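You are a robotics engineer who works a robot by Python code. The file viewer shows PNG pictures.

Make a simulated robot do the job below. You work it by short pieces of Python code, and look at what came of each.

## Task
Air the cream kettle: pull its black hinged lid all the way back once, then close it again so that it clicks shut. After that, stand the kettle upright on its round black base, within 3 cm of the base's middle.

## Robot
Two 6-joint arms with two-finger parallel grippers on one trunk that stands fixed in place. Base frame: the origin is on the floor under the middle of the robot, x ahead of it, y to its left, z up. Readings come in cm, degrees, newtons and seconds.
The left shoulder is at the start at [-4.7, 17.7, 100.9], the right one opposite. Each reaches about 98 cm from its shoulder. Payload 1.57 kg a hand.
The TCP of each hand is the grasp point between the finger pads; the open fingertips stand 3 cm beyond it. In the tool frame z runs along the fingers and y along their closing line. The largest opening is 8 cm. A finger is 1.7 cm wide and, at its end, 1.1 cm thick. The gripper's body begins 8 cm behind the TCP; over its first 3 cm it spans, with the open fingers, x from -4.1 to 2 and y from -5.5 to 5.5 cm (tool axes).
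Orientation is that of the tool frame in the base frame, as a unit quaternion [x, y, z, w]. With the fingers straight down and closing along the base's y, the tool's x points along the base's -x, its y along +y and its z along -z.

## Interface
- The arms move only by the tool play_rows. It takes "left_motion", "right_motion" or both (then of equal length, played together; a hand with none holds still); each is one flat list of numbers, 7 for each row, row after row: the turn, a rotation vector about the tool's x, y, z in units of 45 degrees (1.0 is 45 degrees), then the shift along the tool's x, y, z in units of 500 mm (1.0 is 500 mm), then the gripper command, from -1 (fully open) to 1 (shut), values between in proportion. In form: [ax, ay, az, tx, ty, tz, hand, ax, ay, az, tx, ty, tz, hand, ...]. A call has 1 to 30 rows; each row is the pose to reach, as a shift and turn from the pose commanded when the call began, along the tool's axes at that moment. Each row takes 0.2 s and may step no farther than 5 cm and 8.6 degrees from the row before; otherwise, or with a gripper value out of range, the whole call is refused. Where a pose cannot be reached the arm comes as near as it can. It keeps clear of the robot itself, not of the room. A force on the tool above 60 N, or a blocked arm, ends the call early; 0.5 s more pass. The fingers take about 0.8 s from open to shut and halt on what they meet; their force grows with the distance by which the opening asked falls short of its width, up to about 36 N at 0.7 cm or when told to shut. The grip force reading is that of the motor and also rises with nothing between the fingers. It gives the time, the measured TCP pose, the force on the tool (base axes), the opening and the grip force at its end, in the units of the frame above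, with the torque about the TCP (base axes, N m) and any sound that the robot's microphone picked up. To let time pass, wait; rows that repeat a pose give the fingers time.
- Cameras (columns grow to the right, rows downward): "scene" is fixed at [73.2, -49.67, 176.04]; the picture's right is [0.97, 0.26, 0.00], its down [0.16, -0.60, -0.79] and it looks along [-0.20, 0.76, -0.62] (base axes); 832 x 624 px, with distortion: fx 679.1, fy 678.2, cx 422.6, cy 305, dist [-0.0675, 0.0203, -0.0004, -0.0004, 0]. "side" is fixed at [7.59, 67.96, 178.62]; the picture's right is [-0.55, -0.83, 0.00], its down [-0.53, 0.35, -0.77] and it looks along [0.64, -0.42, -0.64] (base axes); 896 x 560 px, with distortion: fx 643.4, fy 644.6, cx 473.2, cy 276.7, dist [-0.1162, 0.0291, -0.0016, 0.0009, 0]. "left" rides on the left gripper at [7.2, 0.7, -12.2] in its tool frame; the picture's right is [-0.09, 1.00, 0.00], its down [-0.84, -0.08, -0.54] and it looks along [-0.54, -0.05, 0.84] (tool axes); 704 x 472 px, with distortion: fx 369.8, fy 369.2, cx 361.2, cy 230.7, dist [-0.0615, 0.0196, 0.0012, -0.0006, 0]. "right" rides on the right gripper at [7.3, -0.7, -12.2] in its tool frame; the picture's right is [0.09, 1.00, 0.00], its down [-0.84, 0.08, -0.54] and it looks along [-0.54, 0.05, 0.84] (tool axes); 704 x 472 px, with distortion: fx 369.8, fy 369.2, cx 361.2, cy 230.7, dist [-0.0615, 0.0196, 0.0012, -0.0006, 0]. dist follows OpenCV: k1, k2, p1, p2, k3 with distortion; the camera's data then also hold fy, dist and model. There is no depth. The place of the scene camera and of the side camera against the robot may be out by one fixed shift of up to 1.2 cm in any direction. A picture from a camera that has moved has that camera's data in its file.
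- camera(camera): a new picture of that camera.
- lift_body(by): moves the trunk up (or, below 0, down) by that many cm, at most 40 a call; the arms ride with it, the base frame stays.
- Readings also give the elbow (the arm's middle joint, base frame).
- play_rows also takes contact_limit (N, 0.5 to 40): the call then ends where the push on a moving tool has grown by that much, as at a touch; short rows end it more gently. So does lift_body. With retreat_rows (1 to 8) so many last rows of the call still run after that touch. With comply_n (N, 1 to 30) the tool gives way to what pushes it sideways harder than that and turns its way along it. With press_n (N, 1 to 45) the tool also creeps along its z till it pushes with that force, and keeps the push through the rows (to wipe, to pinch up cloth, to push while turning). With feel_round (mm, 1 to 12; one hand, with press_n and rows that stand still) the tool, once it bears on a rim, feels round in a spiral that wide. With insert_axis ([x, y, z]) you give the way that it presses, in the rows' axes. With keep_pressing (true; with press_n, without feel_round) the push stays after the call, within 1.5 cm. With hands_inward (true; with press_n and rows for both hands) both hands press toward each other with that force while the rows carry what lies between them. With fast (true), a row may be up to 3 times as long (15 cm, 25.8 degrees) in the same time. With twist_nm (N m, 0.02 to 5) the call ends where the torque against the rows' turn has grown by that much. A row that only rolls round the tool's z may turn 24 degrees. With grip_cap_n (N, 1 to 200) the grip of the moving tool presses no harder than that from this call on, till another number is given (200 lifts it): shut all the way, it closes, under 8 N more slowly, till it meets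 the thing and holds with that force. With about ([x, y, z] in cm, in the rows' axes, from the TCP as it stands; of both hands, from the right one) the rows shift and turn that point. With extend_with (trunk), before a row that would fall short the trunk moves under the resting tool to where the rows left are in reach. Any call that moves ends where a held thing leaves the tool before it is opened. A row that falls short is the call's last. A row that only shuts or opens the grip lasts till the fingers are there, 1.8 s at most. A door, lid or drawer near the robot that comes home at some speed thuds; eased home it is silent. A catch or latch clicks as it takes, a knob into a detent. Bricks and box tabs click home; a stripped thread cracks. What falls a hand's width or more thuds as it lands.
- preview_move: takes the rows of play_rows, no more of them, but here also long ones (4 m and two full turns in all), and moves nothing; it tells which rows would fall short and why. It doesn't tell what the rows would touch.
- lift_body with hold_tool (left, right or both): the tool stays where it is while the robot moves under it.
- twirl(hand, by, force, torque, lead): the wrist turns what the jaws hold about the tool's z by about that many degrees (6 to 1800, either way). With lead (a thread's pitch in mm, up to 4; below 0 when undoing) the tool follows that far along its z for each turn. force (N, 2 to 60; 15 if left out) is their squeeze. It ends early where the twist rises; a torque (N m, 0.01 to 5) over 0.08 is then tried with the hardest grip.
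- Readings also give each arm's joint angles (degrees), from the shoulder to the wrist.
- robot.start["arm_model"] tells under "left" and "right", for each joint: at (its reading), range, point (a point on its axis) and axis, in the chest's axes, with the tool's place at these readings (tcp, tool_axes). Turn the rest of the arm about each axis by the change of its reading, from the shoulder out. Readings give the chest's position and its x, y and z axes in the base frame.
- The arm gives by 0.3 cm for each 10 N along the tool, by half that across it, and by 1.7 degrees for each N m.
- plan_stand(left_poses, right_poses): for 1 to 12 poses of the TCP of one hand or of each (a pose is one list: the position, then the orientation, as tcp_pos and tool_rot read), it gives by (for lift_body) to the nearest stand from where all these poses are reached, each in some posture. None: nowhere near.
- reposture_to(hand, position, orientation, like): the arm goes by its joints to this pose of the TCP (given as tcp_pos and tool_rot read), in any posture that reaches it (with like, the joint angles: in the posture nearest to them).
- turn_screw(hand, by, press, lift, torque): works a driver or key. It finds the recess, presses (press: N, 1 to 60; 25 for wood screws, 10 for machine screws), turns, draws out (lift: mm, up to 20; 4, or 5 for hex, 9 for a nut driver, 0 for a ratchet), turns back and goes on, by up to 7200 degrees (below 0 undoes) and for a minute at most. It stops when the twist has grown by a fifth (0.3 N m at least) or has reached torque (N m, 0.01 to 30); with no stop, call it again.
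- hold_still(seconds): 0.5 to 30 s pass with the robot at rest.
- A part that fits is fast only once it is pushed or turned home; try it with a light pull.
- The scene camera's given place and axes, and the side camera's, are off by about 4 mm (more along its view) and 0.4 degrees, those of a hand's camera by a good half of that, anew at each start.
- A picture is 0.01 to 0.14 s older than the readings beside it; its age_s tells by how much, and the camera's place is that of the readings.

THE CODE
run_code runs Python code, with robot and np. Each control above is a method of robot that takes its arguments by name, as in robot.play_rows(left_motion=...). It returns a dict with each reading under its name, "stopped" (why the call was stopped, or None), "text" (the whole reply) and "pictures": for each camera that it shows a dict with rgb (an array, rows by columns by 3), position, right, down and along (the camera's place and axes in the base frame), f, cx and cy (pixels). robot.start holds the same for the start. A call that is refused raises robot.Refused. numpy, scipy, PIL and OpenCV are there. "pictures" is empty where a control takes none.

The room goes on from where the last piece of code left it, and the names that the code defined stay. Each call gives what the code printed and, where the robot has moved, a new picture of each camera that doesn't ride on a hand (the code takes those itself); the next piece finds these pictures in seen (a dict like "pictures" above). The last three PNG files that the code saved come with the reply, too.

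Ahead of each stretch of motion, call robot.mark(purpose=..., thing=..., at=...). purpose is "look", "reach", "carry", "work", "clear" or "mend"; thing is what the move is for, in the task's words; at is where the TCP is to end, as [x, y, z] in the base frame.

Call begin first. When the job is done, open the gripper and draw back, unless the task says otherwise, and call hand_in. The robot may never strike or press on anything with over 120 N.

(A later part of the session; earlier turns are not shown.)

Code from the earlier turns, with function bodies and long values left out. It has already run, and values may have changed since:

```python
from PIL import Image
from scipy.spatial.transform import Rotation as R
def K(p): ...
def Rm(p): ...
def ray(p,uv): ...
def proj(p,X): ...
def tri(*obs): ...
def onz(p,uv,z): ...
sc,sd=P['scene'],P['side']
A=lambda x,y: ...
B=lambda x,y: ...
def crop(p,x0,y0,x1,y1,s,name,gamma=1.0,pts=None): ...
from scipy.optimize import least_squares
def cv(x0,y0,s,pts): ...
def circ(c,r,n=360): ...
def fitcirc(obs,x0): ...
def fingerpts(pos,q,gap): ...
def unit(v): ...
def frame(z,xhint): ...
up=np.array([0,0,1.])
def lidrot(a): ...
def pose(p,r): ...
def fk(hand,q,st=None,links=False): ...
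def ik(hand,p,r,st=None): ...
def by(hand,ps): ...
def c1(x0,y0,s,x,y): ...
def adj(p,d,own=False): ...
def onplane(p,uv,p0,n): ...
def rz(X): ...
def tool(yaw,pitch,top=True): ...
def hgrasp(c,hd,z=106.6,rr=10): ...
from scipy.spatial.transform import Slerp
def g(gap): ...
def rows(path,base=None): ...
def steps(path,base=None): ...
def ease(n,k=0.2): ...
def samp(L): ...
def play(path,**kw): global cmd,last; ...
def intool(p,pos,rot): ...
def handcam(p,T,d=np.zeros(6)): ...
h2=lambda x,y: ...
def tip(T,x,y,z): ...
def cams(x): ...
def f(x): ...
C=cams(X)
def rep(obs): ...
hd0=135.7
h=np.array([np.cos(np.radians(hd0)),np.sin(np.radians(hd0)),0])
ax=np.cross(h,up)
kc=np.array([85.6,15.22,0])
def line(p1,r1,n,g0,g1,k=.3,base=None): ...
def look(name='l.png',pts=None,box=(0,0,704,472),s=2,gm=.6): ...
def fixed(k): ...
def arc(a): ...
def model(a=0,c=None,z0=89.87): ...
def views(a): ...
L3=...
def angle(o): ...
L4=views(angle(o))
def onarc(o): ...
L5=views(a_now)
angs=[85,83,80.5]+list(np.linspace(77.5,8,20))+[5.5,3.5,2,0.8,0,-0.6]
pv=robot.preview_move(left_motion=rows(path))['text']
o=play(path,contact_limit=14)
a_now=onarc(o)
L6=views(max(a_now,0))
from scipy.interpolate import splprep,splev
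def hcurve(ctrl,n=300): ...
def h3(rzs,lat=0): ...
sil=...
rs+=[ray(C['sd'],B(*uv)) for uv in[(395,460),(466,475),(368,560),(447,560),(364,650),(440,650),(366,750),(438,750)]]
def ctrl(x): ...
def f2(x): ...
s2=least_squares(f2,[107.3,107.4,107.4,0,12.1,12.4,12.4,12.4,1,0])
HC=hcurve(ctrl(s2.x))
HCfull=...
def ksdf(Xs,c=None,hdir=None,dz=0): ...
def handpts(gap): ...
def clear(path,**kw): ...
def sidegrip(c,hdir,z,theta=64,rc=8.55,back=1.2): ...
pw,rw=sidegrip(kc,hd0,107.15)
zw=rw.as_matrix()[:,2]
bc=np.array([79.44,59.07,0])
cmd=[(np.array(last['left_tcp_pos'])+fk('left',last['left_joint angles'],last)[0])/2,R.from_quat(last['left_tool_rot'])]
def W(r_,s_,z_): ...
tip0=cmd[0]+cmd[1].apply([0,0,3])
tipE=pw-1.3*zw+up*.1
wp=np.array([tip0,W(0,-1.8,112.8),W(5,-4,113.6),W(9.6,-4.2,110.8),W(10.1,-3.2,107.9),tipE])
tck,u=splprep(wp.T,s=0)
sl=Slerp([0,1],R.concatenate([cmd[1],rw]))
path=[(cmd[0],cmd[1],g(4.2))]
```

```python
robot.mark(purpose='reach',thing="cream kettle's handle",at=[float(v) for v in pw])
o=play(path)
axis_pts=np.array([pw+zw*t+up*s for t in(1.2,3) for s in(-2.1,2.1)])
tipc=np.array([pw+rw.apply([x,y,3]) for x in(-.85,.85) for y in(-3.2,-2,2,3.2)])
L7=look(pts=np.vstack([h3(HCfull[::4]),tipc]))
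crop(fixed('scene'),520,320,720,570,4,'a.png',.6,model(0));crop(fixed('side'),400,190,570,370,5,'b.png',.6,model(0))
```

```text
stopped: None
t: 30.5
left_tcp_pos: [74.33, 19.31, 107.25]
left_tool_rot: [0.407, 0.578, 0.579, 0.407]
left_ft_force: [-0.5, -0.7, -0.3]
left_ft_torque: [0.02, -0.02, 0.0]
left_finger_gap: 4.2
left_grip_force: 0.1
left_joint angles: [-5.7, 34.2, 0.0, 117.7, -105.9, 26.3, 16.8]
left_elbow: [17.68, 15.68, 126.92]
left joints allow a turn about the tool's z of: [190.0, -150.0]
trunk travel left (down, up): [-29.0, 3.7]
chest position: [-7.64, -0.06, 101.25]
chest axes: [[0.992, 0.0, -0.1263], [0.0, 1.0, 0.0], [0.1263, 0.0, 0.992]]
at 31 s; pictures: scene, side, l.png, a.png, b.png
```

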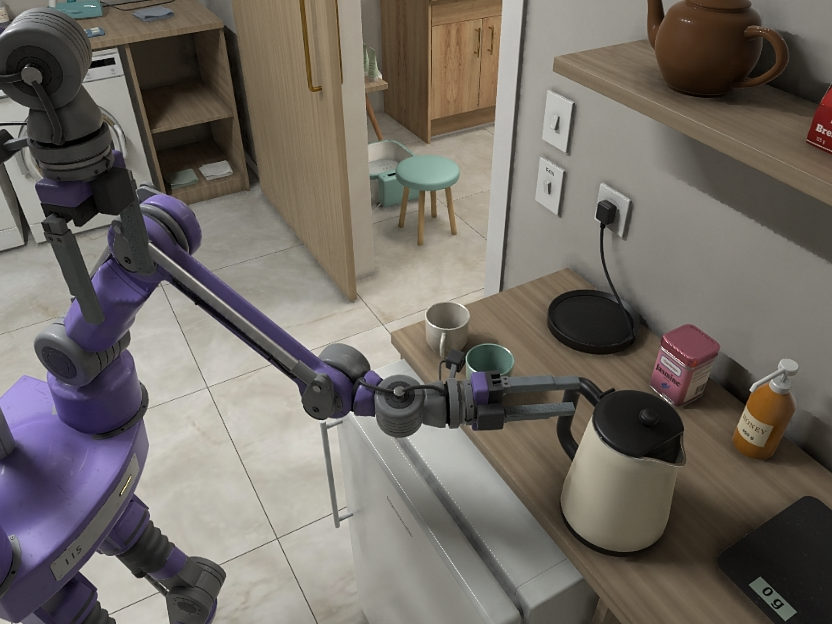

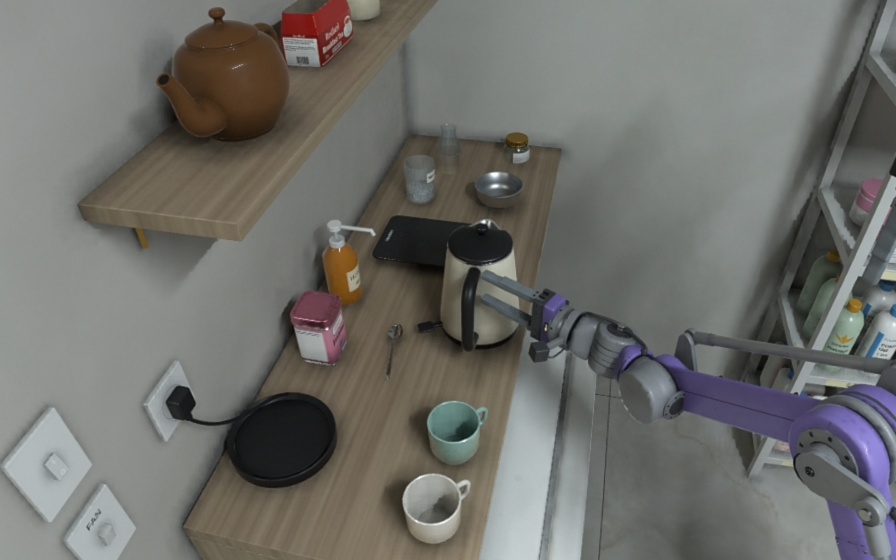

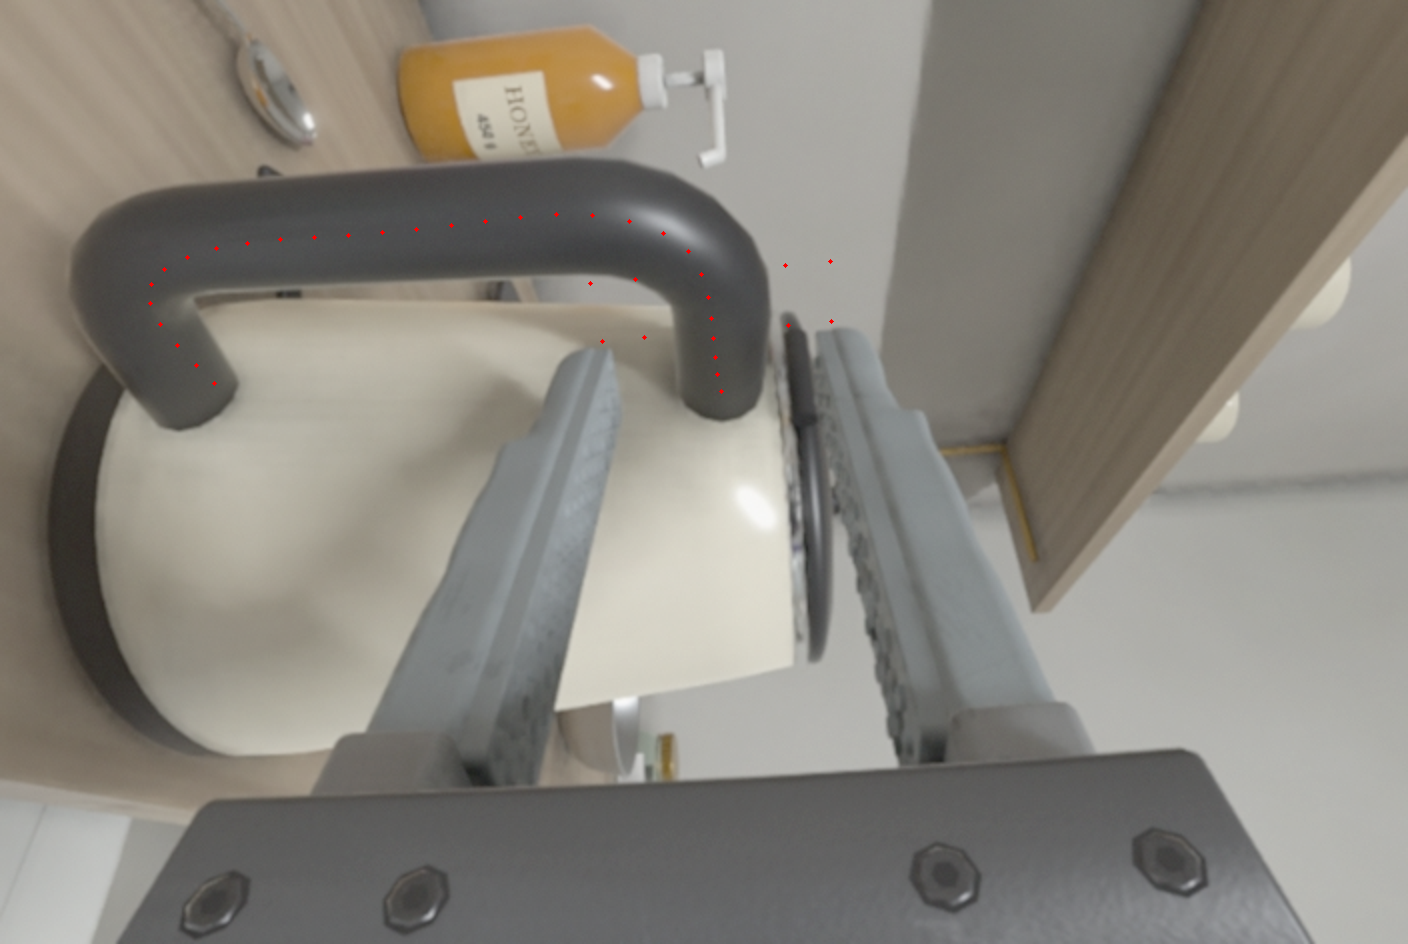

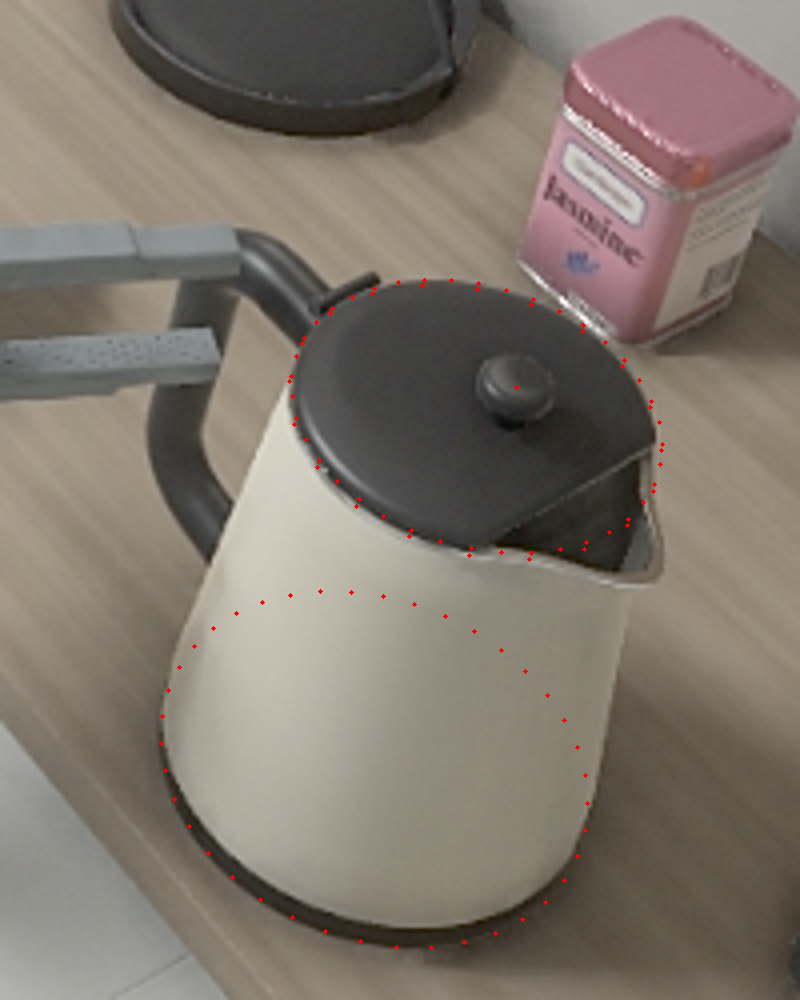

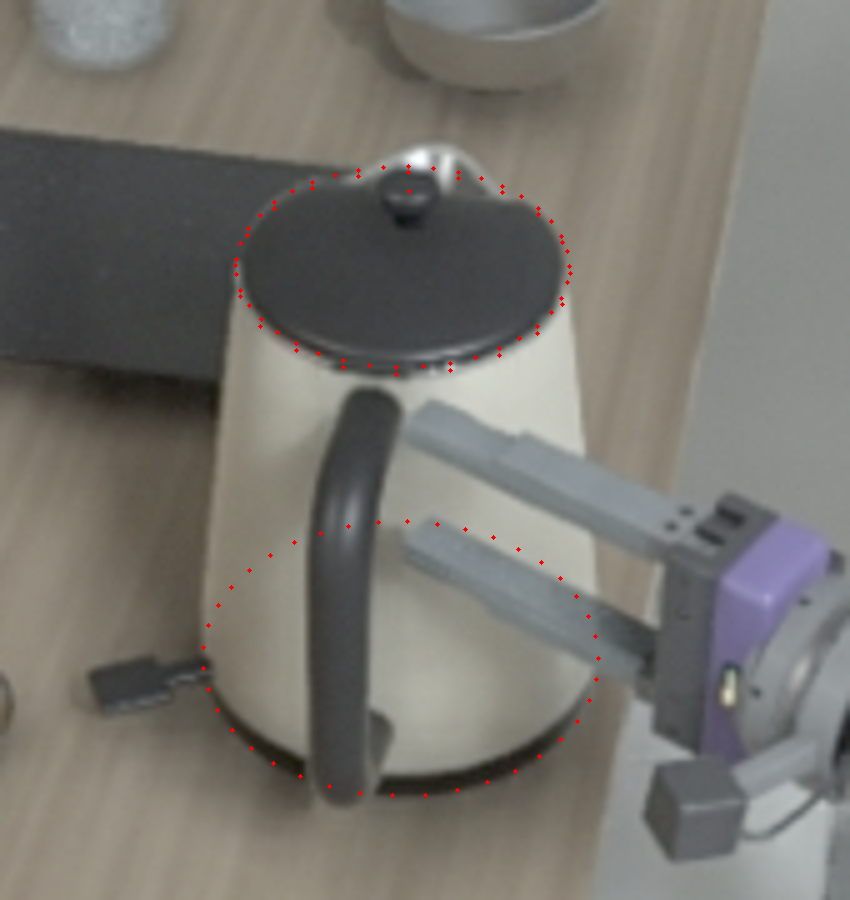

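```python
a=np.array(sc['rgb'],float)[380:480,585:700];b=np.array(seen['scene']['rgb'],float)[380:480,585:700]
im=np.hstack([a,b,np.clip(np.abs(a-b)*4,0,255)]);Image.fromarray(((im/255)**.6*255).astype(np.uint8)).resize((345*4,400),Image.BICUBIC).save('a.png')
cs=cv(535,180,5,[(337,230),(332,300),(335,380),(357,465),(390,545),(430,625),(462,700),(487,790)])
cd=cv(150,360,6,[(240,350),(300,373),(370,383),(450,374),(530,345),(620,290),(700,245),(770,215),(830,203)])
cd=np.vstack([np.linspace(cd[i],cd[i+1],20) for i in range(len(cd)-1)])
for uv in cs:
    Xc,e=min((tri((C['sc'],uv),(C['sd'],tuple(q))) for q in cd),key=lambda t:t[1][0]);print('cord',Xc,e,round(np.hypot(*(Xc-bc)[:2]),1))
for uv in[(410,135),(277,360),(255,400),(222,455),(198,499)]:
    Xw=onz(C['sd'],uv,89.85);print('wall',Xw,round((Xw-bc)@unit([1,1,0]),2))
print('tin corners',[onz(C['sc'],uv,101.1) for uv in[(661,336),(688,323),(720,345),(693,359)]])
print('mugs',tri((C['sc'],(447,315)),(C['sd'],(432,498))))
sw=onz(C['sd'],B(110,765),92.3);print('switch tip',sw,np.hypot(*(sw-kc)[:2]),np.degrees(np.arctan2(*(sw-kc)[1::-1])))
```

```text
cord [ 78.26  70.87 105.42] [0.06, 0.06] 11.9
cord [ 78.55  69.47 103.06] [0.0, 0.0] 10.4
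cord [ 79.15  67.18 100.79] [0.01, 0.01] 8.1
cord [80.5  64.45 98.76] [0.0, 0.0] 5.5
cord [82.14 61.07 97.56] [0.01, 0.01] 3.4
cord [84.08 58.8  95.69] [0.01, 0.01] 4.6
cord [85.7  56.83 93.85] [0.01, 0.01] 6.6
cord [87.26 54.8  91.39] [0.13, 0.13] 8.9
wall [162.6  -11.61  89.85] 8.82
wall [97.7  53.36 89.85] 8.87
wall [90.57 60.24 89.85] 8.7
wall [82.22 68.98 89.85] 8.97
wall [76.13 74.87 89.85] 8.83
tin corners [array([ 90.48,  44.33, 101.1 ]), array([ 95.16,  49.18, 101.1 ]), array([100.26,  44.49, 101.1 ]), array([ 95.61,  39.68, 101.1 ])]
mugs (array([52.71, 45.46, 96.97]), [0.02, 0.02])
switch tip [88.46 27.63 92.3 ] 12.735293479146838 77.02224383366739
at 31 s; pictures: a.png
```

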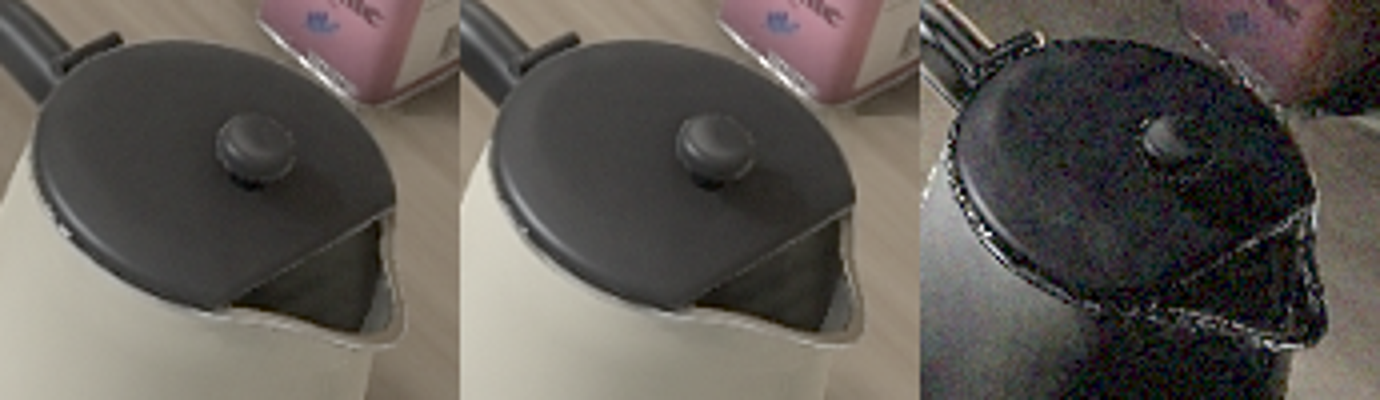

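```python
pw,rw=sidegrip(kc,hd0,107.27)
path=line(pw,rw,7,g(4.2),g(3.7))
o=play(path,contact_limit=4)
if o['stopped'] is None:
    o=play([(cmd[0],cmd[1],1.0)],grip_cap_n=200)
L8=look(pts=h3(HCfull[::4]))
crop(fixed('scene'),520,320,720,570,4,'a.png',.6,model(0));crop(fixed('side'),400,190,570,370,5,'b.png',.6,model(0))
```

```text
stopped: None
t: 32.8
left_tcp_pos: [78.53, 20.8, 107.38]
left_tool_rot: [0.407, 0.578, 0.579, 0.407]
left_ft_force: [-1.0, 0.6, -0.5]
left_ft_torque: [-0.03, 0.0, 0.0]
left_finger_gap: 3.91
left_grip_force: 0.0
left_joint angles: [-4.0, 39.8, 0.0, 112.6, -106.8, 24.6, 17.8]
left_elbow: [20.72, 16.13, 124.48]
left joints allow a turn about the tool's z of: [190.0, -150.0]
trunk travel left (down, up): [-29.0, 3.7]
chest position: [-7.64, -0.06, 101.24]
chest axes: [[0.992, 0.0, -0.1263], [0.0, 1.0, 0.0], [0.1263, 0.0, 0.992]]
stopped: None
t: 33.6
left_tcp_pos: [78.53, 20.81, 107.42]
left_tool_rot: [0.411, 0.577, 0.579, 0.404]
left_ft_force: [-0.7, 0.5, 2.2]
left_mean force: [0.02, -0.19, 0.48]
left_ft_torque: [0.28, 0.26, 0.01]
left_finger_gap: 2.46
left_grip_force: 36.2
left_joint angles: [-4.0, 39.7, 0.0, 112.4, -106.2, 24.6, 16.6]
left_elbow: [20.18, 16.05, 124.44]
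left joints allow a turn about the tool's z of: [190.0, -150.0]
trunk travel left (down, up): [-29.0, 3.7]
chest position: [-7.65, -0.07, 101.25]
chest axes: [[0.992, 0.0, -0.1261], [0.0, 1.0, 0.0001], [0.1261, -0.0001, 0.992]]
at 34 s; pictures: scene, side, l.png, a.png, b.png
```

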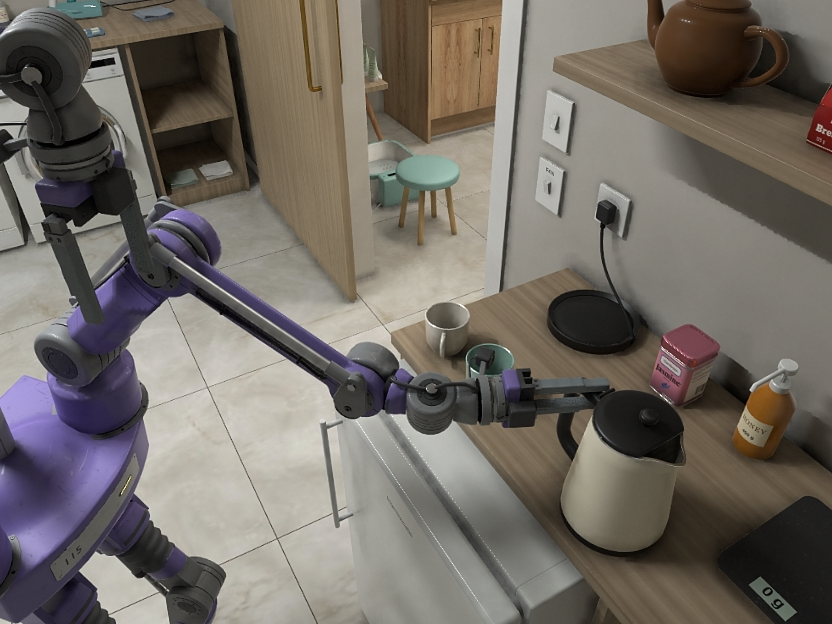

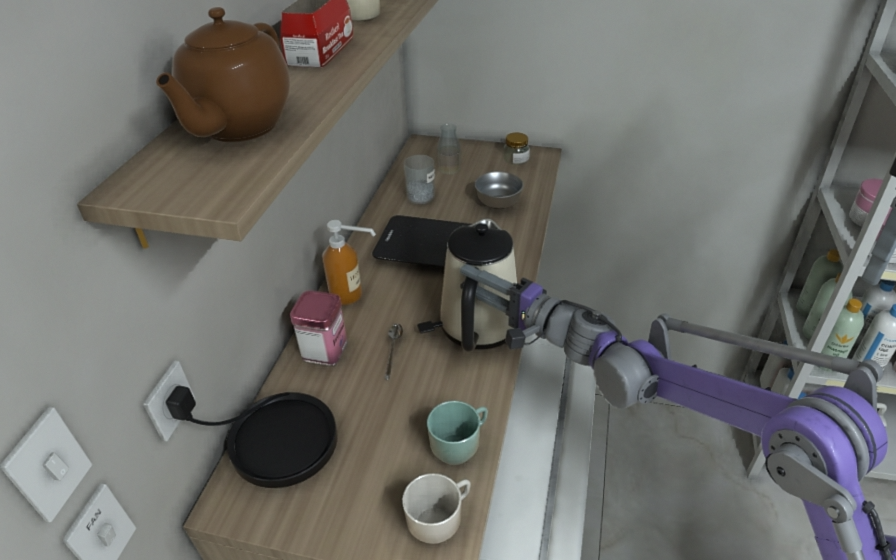

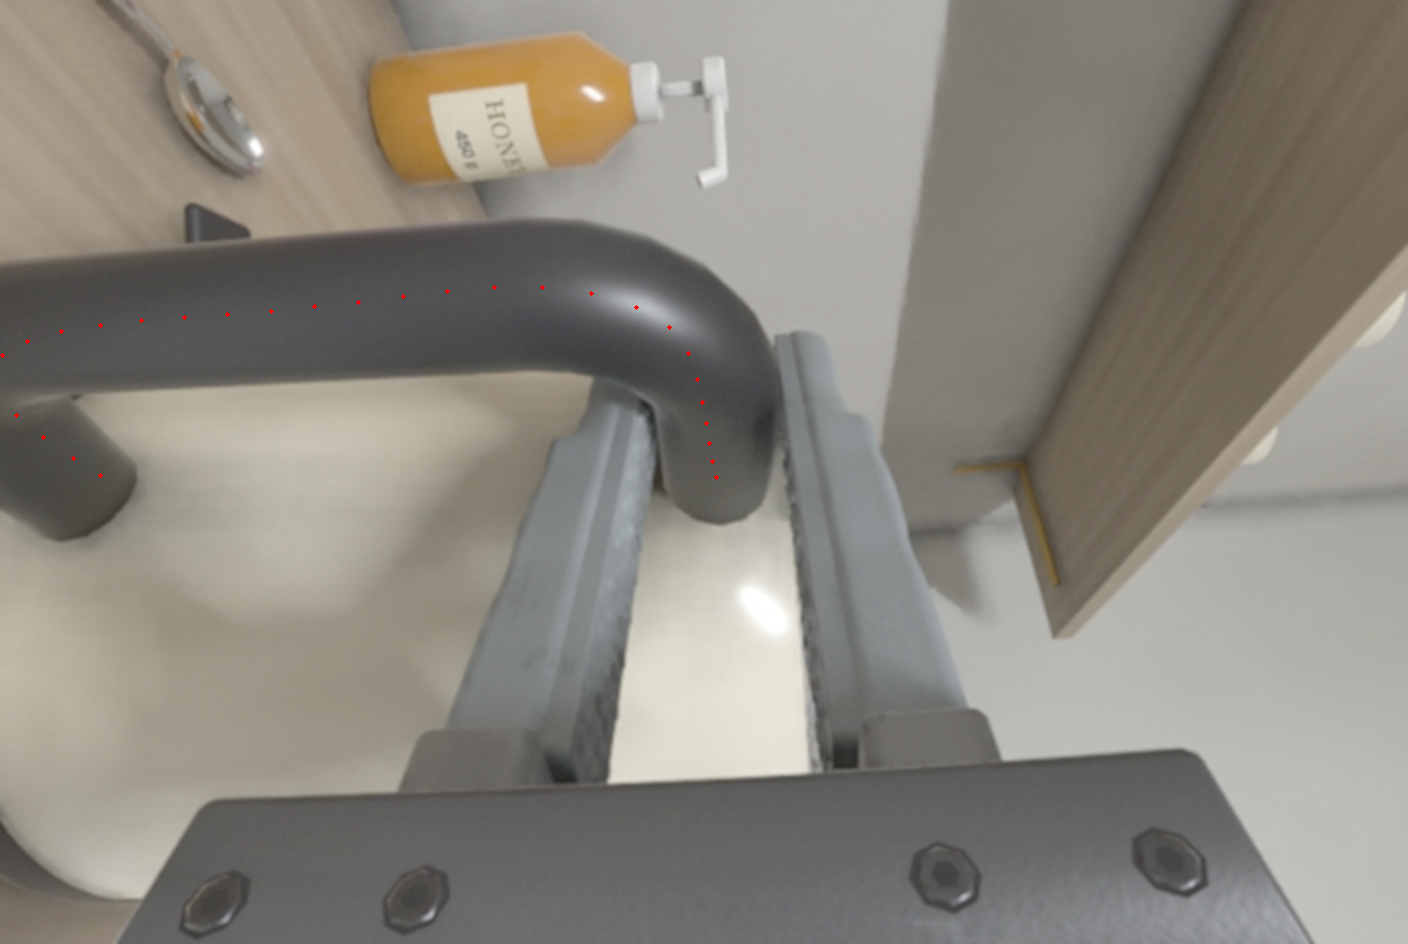

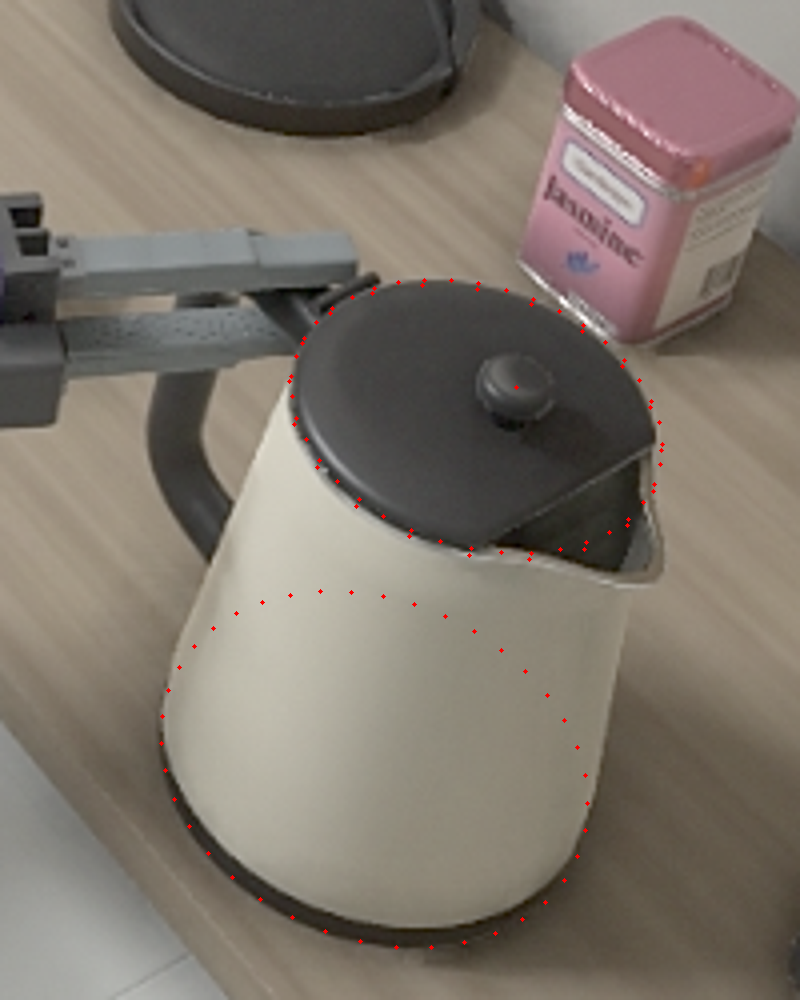

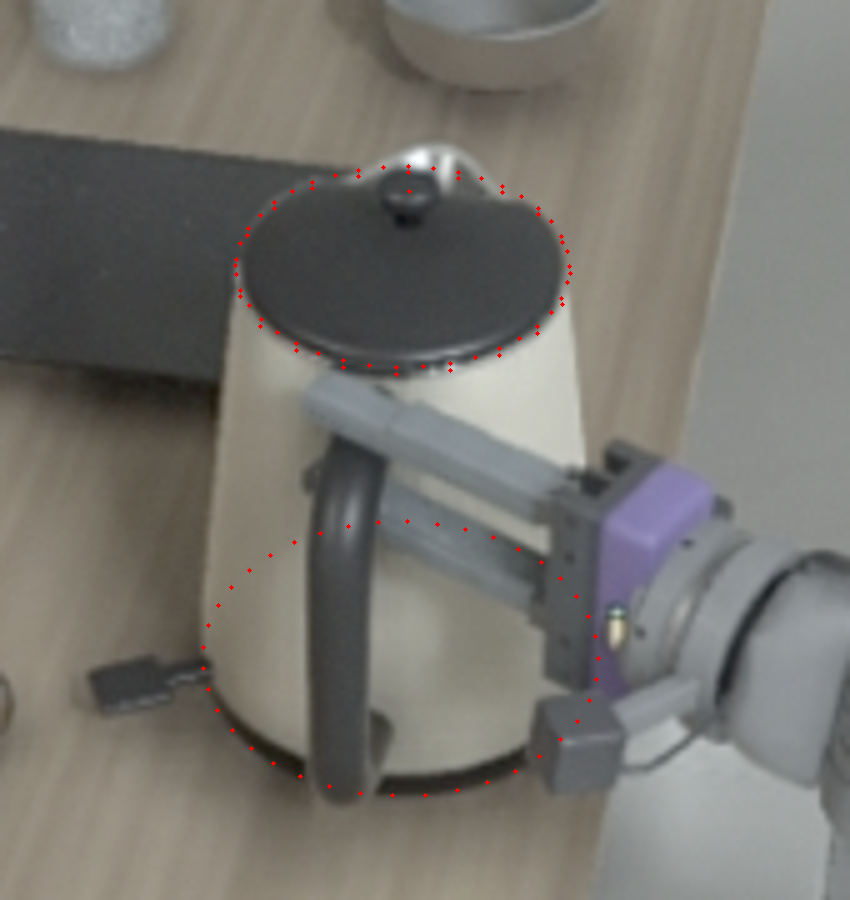

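```python
def meas(o): return [(np.array(o['left_tcp_pos'])+fk('left',o['left_joint angles'],o)[0])/2,R.from_quat(o['left_tool_rot'])]
cmd=[np.array([78.52,20.8,107.36]),rw]
GH=(cmd[0].copy(),cmd[1])
KM=np.vstack([model(0),h3(HCfull[::8])])
def kmodel(T): return T[0]+(T[1]*GH[1].inv()).apply(KM-GH[0])
hdF=178.
def kpose(c,hd,dz,nose=0):
    # tool pose that has the kettle's axis at c, handle toward hd, raised by dz; nose: extra nose-up roll about the grip
    Rz=R.from_rotvec(up*np.radians(hd-hd0));gp=kc+8.5*h+107.35*up;Rn=R.from_rotvec(-ax*np.radians(nose))
    p=gp+Rn.apply(GH[0]-gp)
    return np.array([c[0],c[1],dz])+Rz.apply(p-kc),Rz*Rn*GH[1],1.0
robot.mark(purpose='carry',thing='cream kettle onto its round black base',at=[float(v) for v in kpose(bc,hdF,1.0)[0]])
path=[kpose(kc,hd0,3.5*s,3*min(1,s*1.5)) for s in ease(8,.3)]
o=play(path)
T=kpose(kc,hd0,3.5)
L9=look(pts=kmodel(T))
crop(fixed('scene'),520,320,720,570,4,'a.png',.6,kmodel(T));crop(fixed('side'),400,190,570,370,5,'b.png',.6,kmodel(T))
```

```text
stopped: None
t: 35.8
left_tcp_pos: [78.58, 20.95, 110.77]
left_tool_rot: [0.393, 0.579, 0.574, 0.426]
left_ft_force: [0.3, 0.4, -14.4]
left_ft_torque: [0.68, 0.89, -0.01]
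left_finger_gap: 2.46
left_grip_force: 36.4
left_joint angles: [-3.9, 37.2, 0.0, 108.6, -109.9, 24.8, 23.0]
left_elbow: [19.23, 16.34, 125.51]
left joints allow a turn about the tool's z of: [190.0, -150.0]
trunk travel left (down, up): [-29.0, 3.7]
chest position: [-7.55, -0.01, 101.33]
chest axes: [[0.9918, 0.0, -0.1276], [0.0, 1.0, -0.0002], [0.1276, 0.0002, 0.9918]]
at 36 s; pictures: scene, side, l.png, a.png, b.png
```

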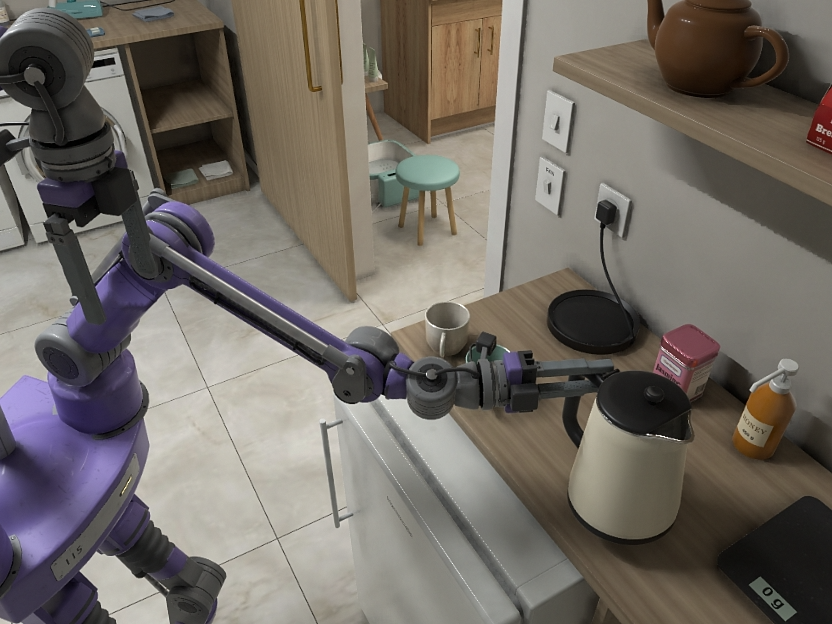

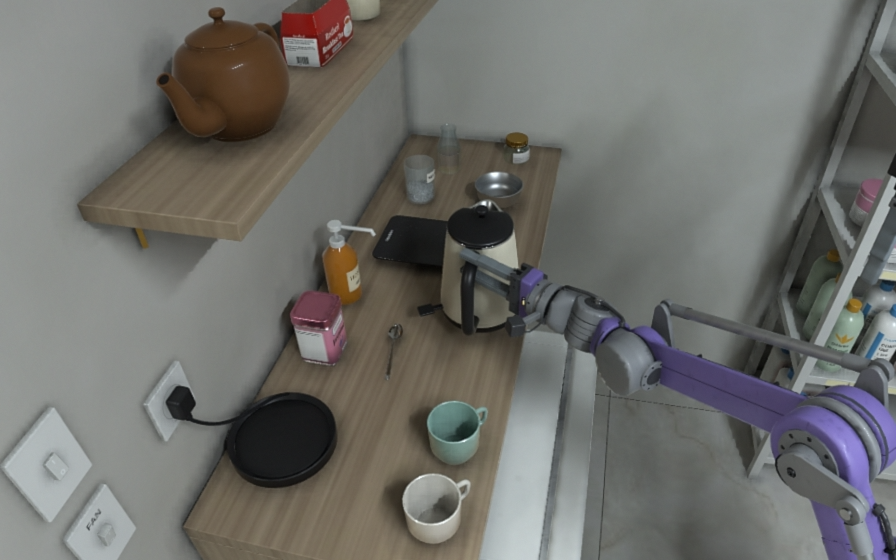

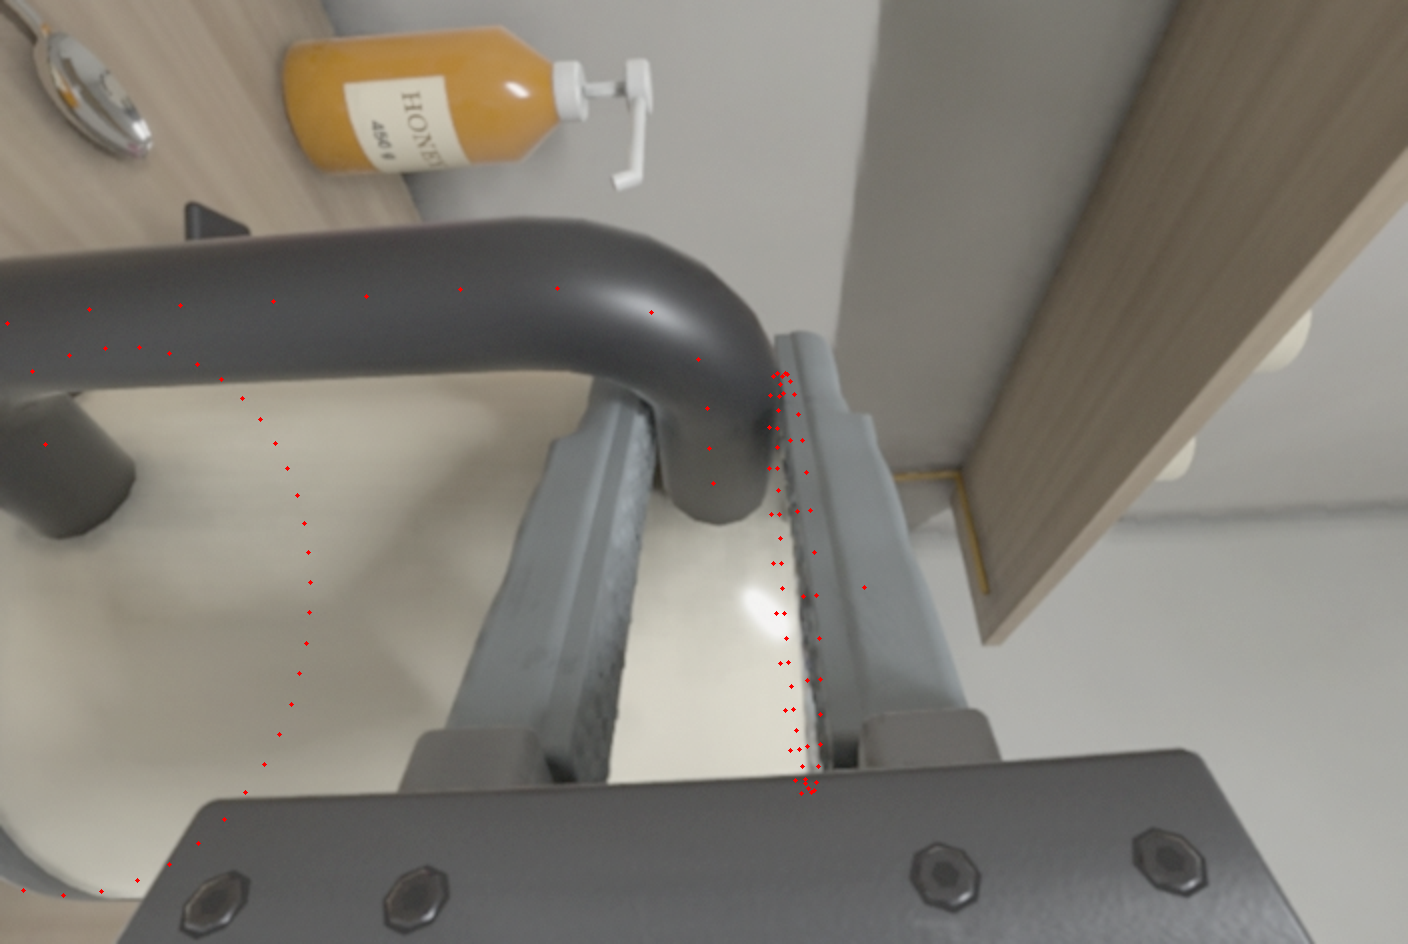

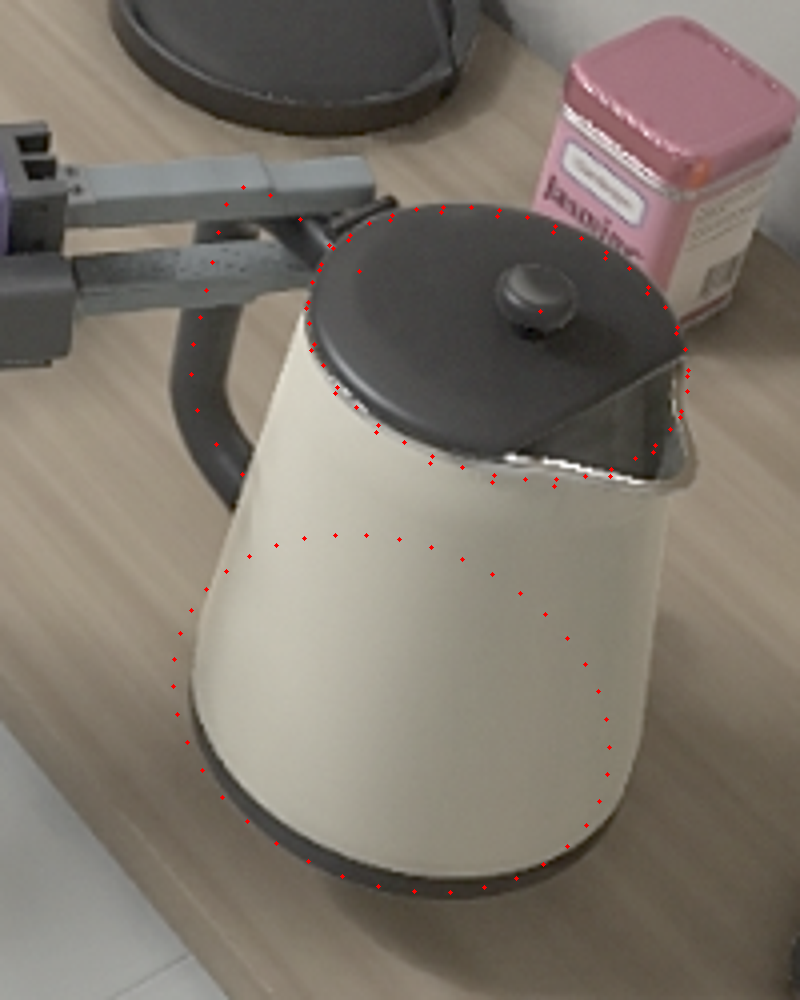

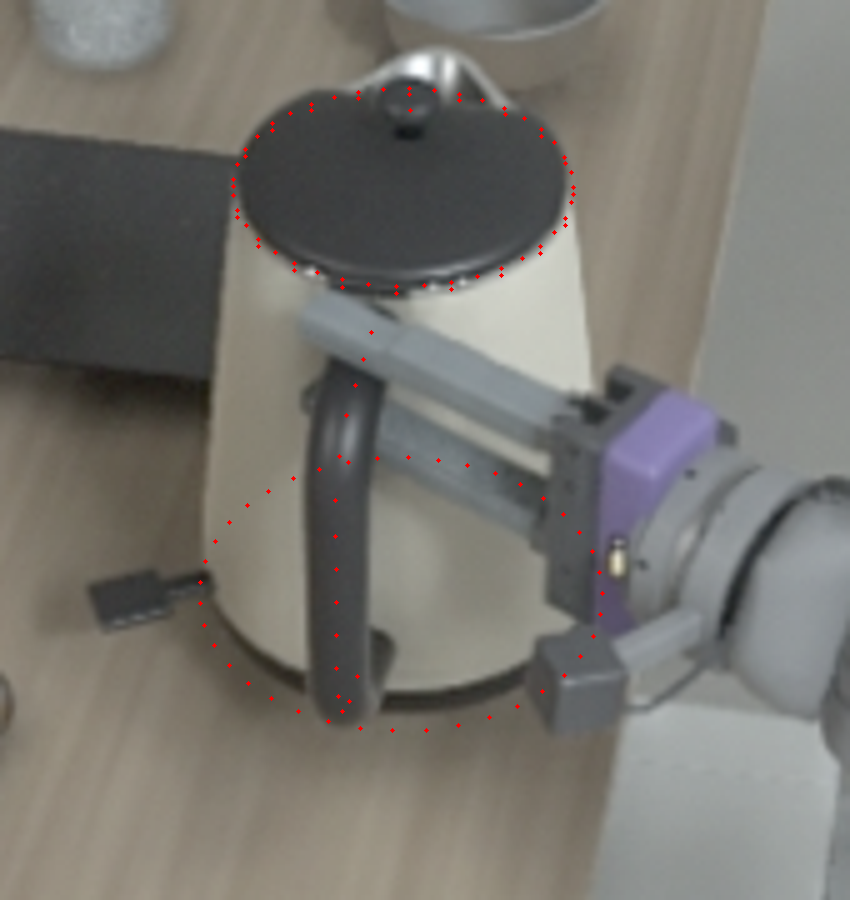

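```python
wp=np.array([[85.6,15.22,3.5],[80.3,27.5,7.8],[76.6,40.5,7.6],[76.4,52,3.9]])
tck,u=splprep(wp.T,s=0);path=[];info=[]
for s in ease(26,.25):
    s=min(s,1);x_,y_,dz=[float(v) for v in splev(s,tck)];hd=hd0+(hdF-hd0)*s
    path.append(kpose([x_,y_],hd,dz,3-3.3*min(1,s*2.5)))
    c=np.array([x_,y_])
    obs=[np.vstack([circ([62.5,35.6,z],4.5,24) for z in(93,97.3)]+[[[62.5,29,96]]]),np.vstack([circ([52.7,45.5,z],4.5,24) for z in(93,97.3)]),
         np.array([[a,b,z] for a,b in np.vstack([np.linspace([90.2,44.3],[95.6,39.2],6),np.linspace([90.2,44.3],[95.2,49.5],6)]) for z in(94,98,101.3)])]
    info.append([x_,y_,dz,hd]+[min(ksdf(ob,c,hd,dz)) for ob in obs])
print(np.array(info)[::2]);print(steps(path))
for p,r,_ in path[::5]: print(ik('left',p,r,last)[0].round(1),[s for s in ik('left',p,r,last)[1] if s[5]>0])
pv=robot.preview_move(left_motion=rows(path))['text'];print(pv)
if 'every row' in pv and np.array(info)[:,4:].min()>1.5:
    o=play(path)
    T=kpose(wp[-1],hdF,3.9);pts=np.vstack([kmodel(T),circ([bc[0],bc[1],90.87],8.02,60)])
    L10=look(pts=pts)
    crop(fixed('scene'),480,170,700,400,4,'a.png',.6,pts);crop(fixed('side'),170,290,410,510,4,'b.png',.6,pts)
```

```text
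[[ 85.54  15.34   3.57 135.87  12.88  26.6   17.69]
 [ 85.08  16.35   4.14 137.2   12.    25.65  16.96]
 [ 84.13  18.42   5.16 139.86  10.3   23.75  15.54]
 [ 82.69  21.66   6.42 143.86   7.9   20.92  13.58]
 [ 81.15  25.33   7.41 148.19   5.83  17.92  11.81]
 [ 79.7   29.12   8.01 152.52   4.57  15.    10.05]
 [ 78.41  32.99   8.23 156.85   3.45  12.35   8.14]
 [ 77.33  36.92   8.07 161.18   2.22  10.06   6.63]
 [ 76.54  40.86   7.53 165.51   2.32   8.32   5.89]
 [ 76.09  44.79   6.62 169.84   3.72   7.27   5.92]
 [ 76.03  48.36   5.45 173.84   5.9    7.14   6.54]
 [ 76.21  50.7    4.5  176.5    7.71   7.57   7.18]
 [ 76.38  51.86   3.97 177.83   8.69   7.95   7.55]]
(array([0.1, 0.4, 0.7, 1. , 1.3, 1.6, 1.9, 1.9, 1.9, 1.8, 1.8, 1.8, 1.8, 1.8, 1.7, 1.7, 1.7, 1.7, 1.7, 1.7, 1.5, 1.2, 0.9, 0.7, 0.4, 0.1]), array([0.2, 0.5, 0.8, 1.2, 1.5, 1.9, 2.2, 2.2, 2.2, 2.2, 2.2, 2.2, 2.2, 2.2, 2.2, 2.2, 2.2, 2.2, 2.2, 2.2, 1.8, 1.5, 1.2, 0.8, 0.5, 0.2]))
53.7 [array([  -4. ,   37.2,    0. ,  108.4, -109.4,   25.4,   22.8])]
52.4 [array([  -2.4,   32.5,    0. ,  107.4, -105.3,   29.2,   18.3])]
50.8 [array([   1.7,   26.8,    0. ,  106.2, -100. ,   35.4,   12.3])]
50.6 [array([  6.9,  26.8,   0. , 106.6, -97.4,  40.9,  10.7])]
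52.8 [array([ 11.8,  33.3,   0. , 106.9, -95.2,  46.3,   9.5])]
54.6 [array([ 13.4,  38. ,   0. , 106.3, -94.4,  48.8,   9.1])]
every row is in reach
stopped: None
t: 42.2
left_tcp_pos: [67.33, 51.25, 111.35]
left_tool_rot: [0.173, 0.686, 0.686, 0.169]
left_ft_force: [-0.5, -0.4, -14.3]
left_ft_torque: [-0.11, 0.98, -0.03]
left_finger_gap: 2.47
left_grip_force: 36.0
left_joint angles: [13.4, 37.5, 0.0, 106.7, -94.6, 48.8, 9.2]
left_elbow: [18.8, 22.25, 125.58]
left joints allow a turn about the tool's z of: [180.0, -160.0]
trunk travel left (down, up): [-29.0, 3.7]
chest position: [-7.53, 0.01, 101.36]
chest axes: [[0.9919, -0.0001, -0.1274], [0.0, 1.0, -0.0008], [0.1274, 0.0008, 0.9919]]
at 42 s; pictures: scene, side, l.png, a.png, b.png
```

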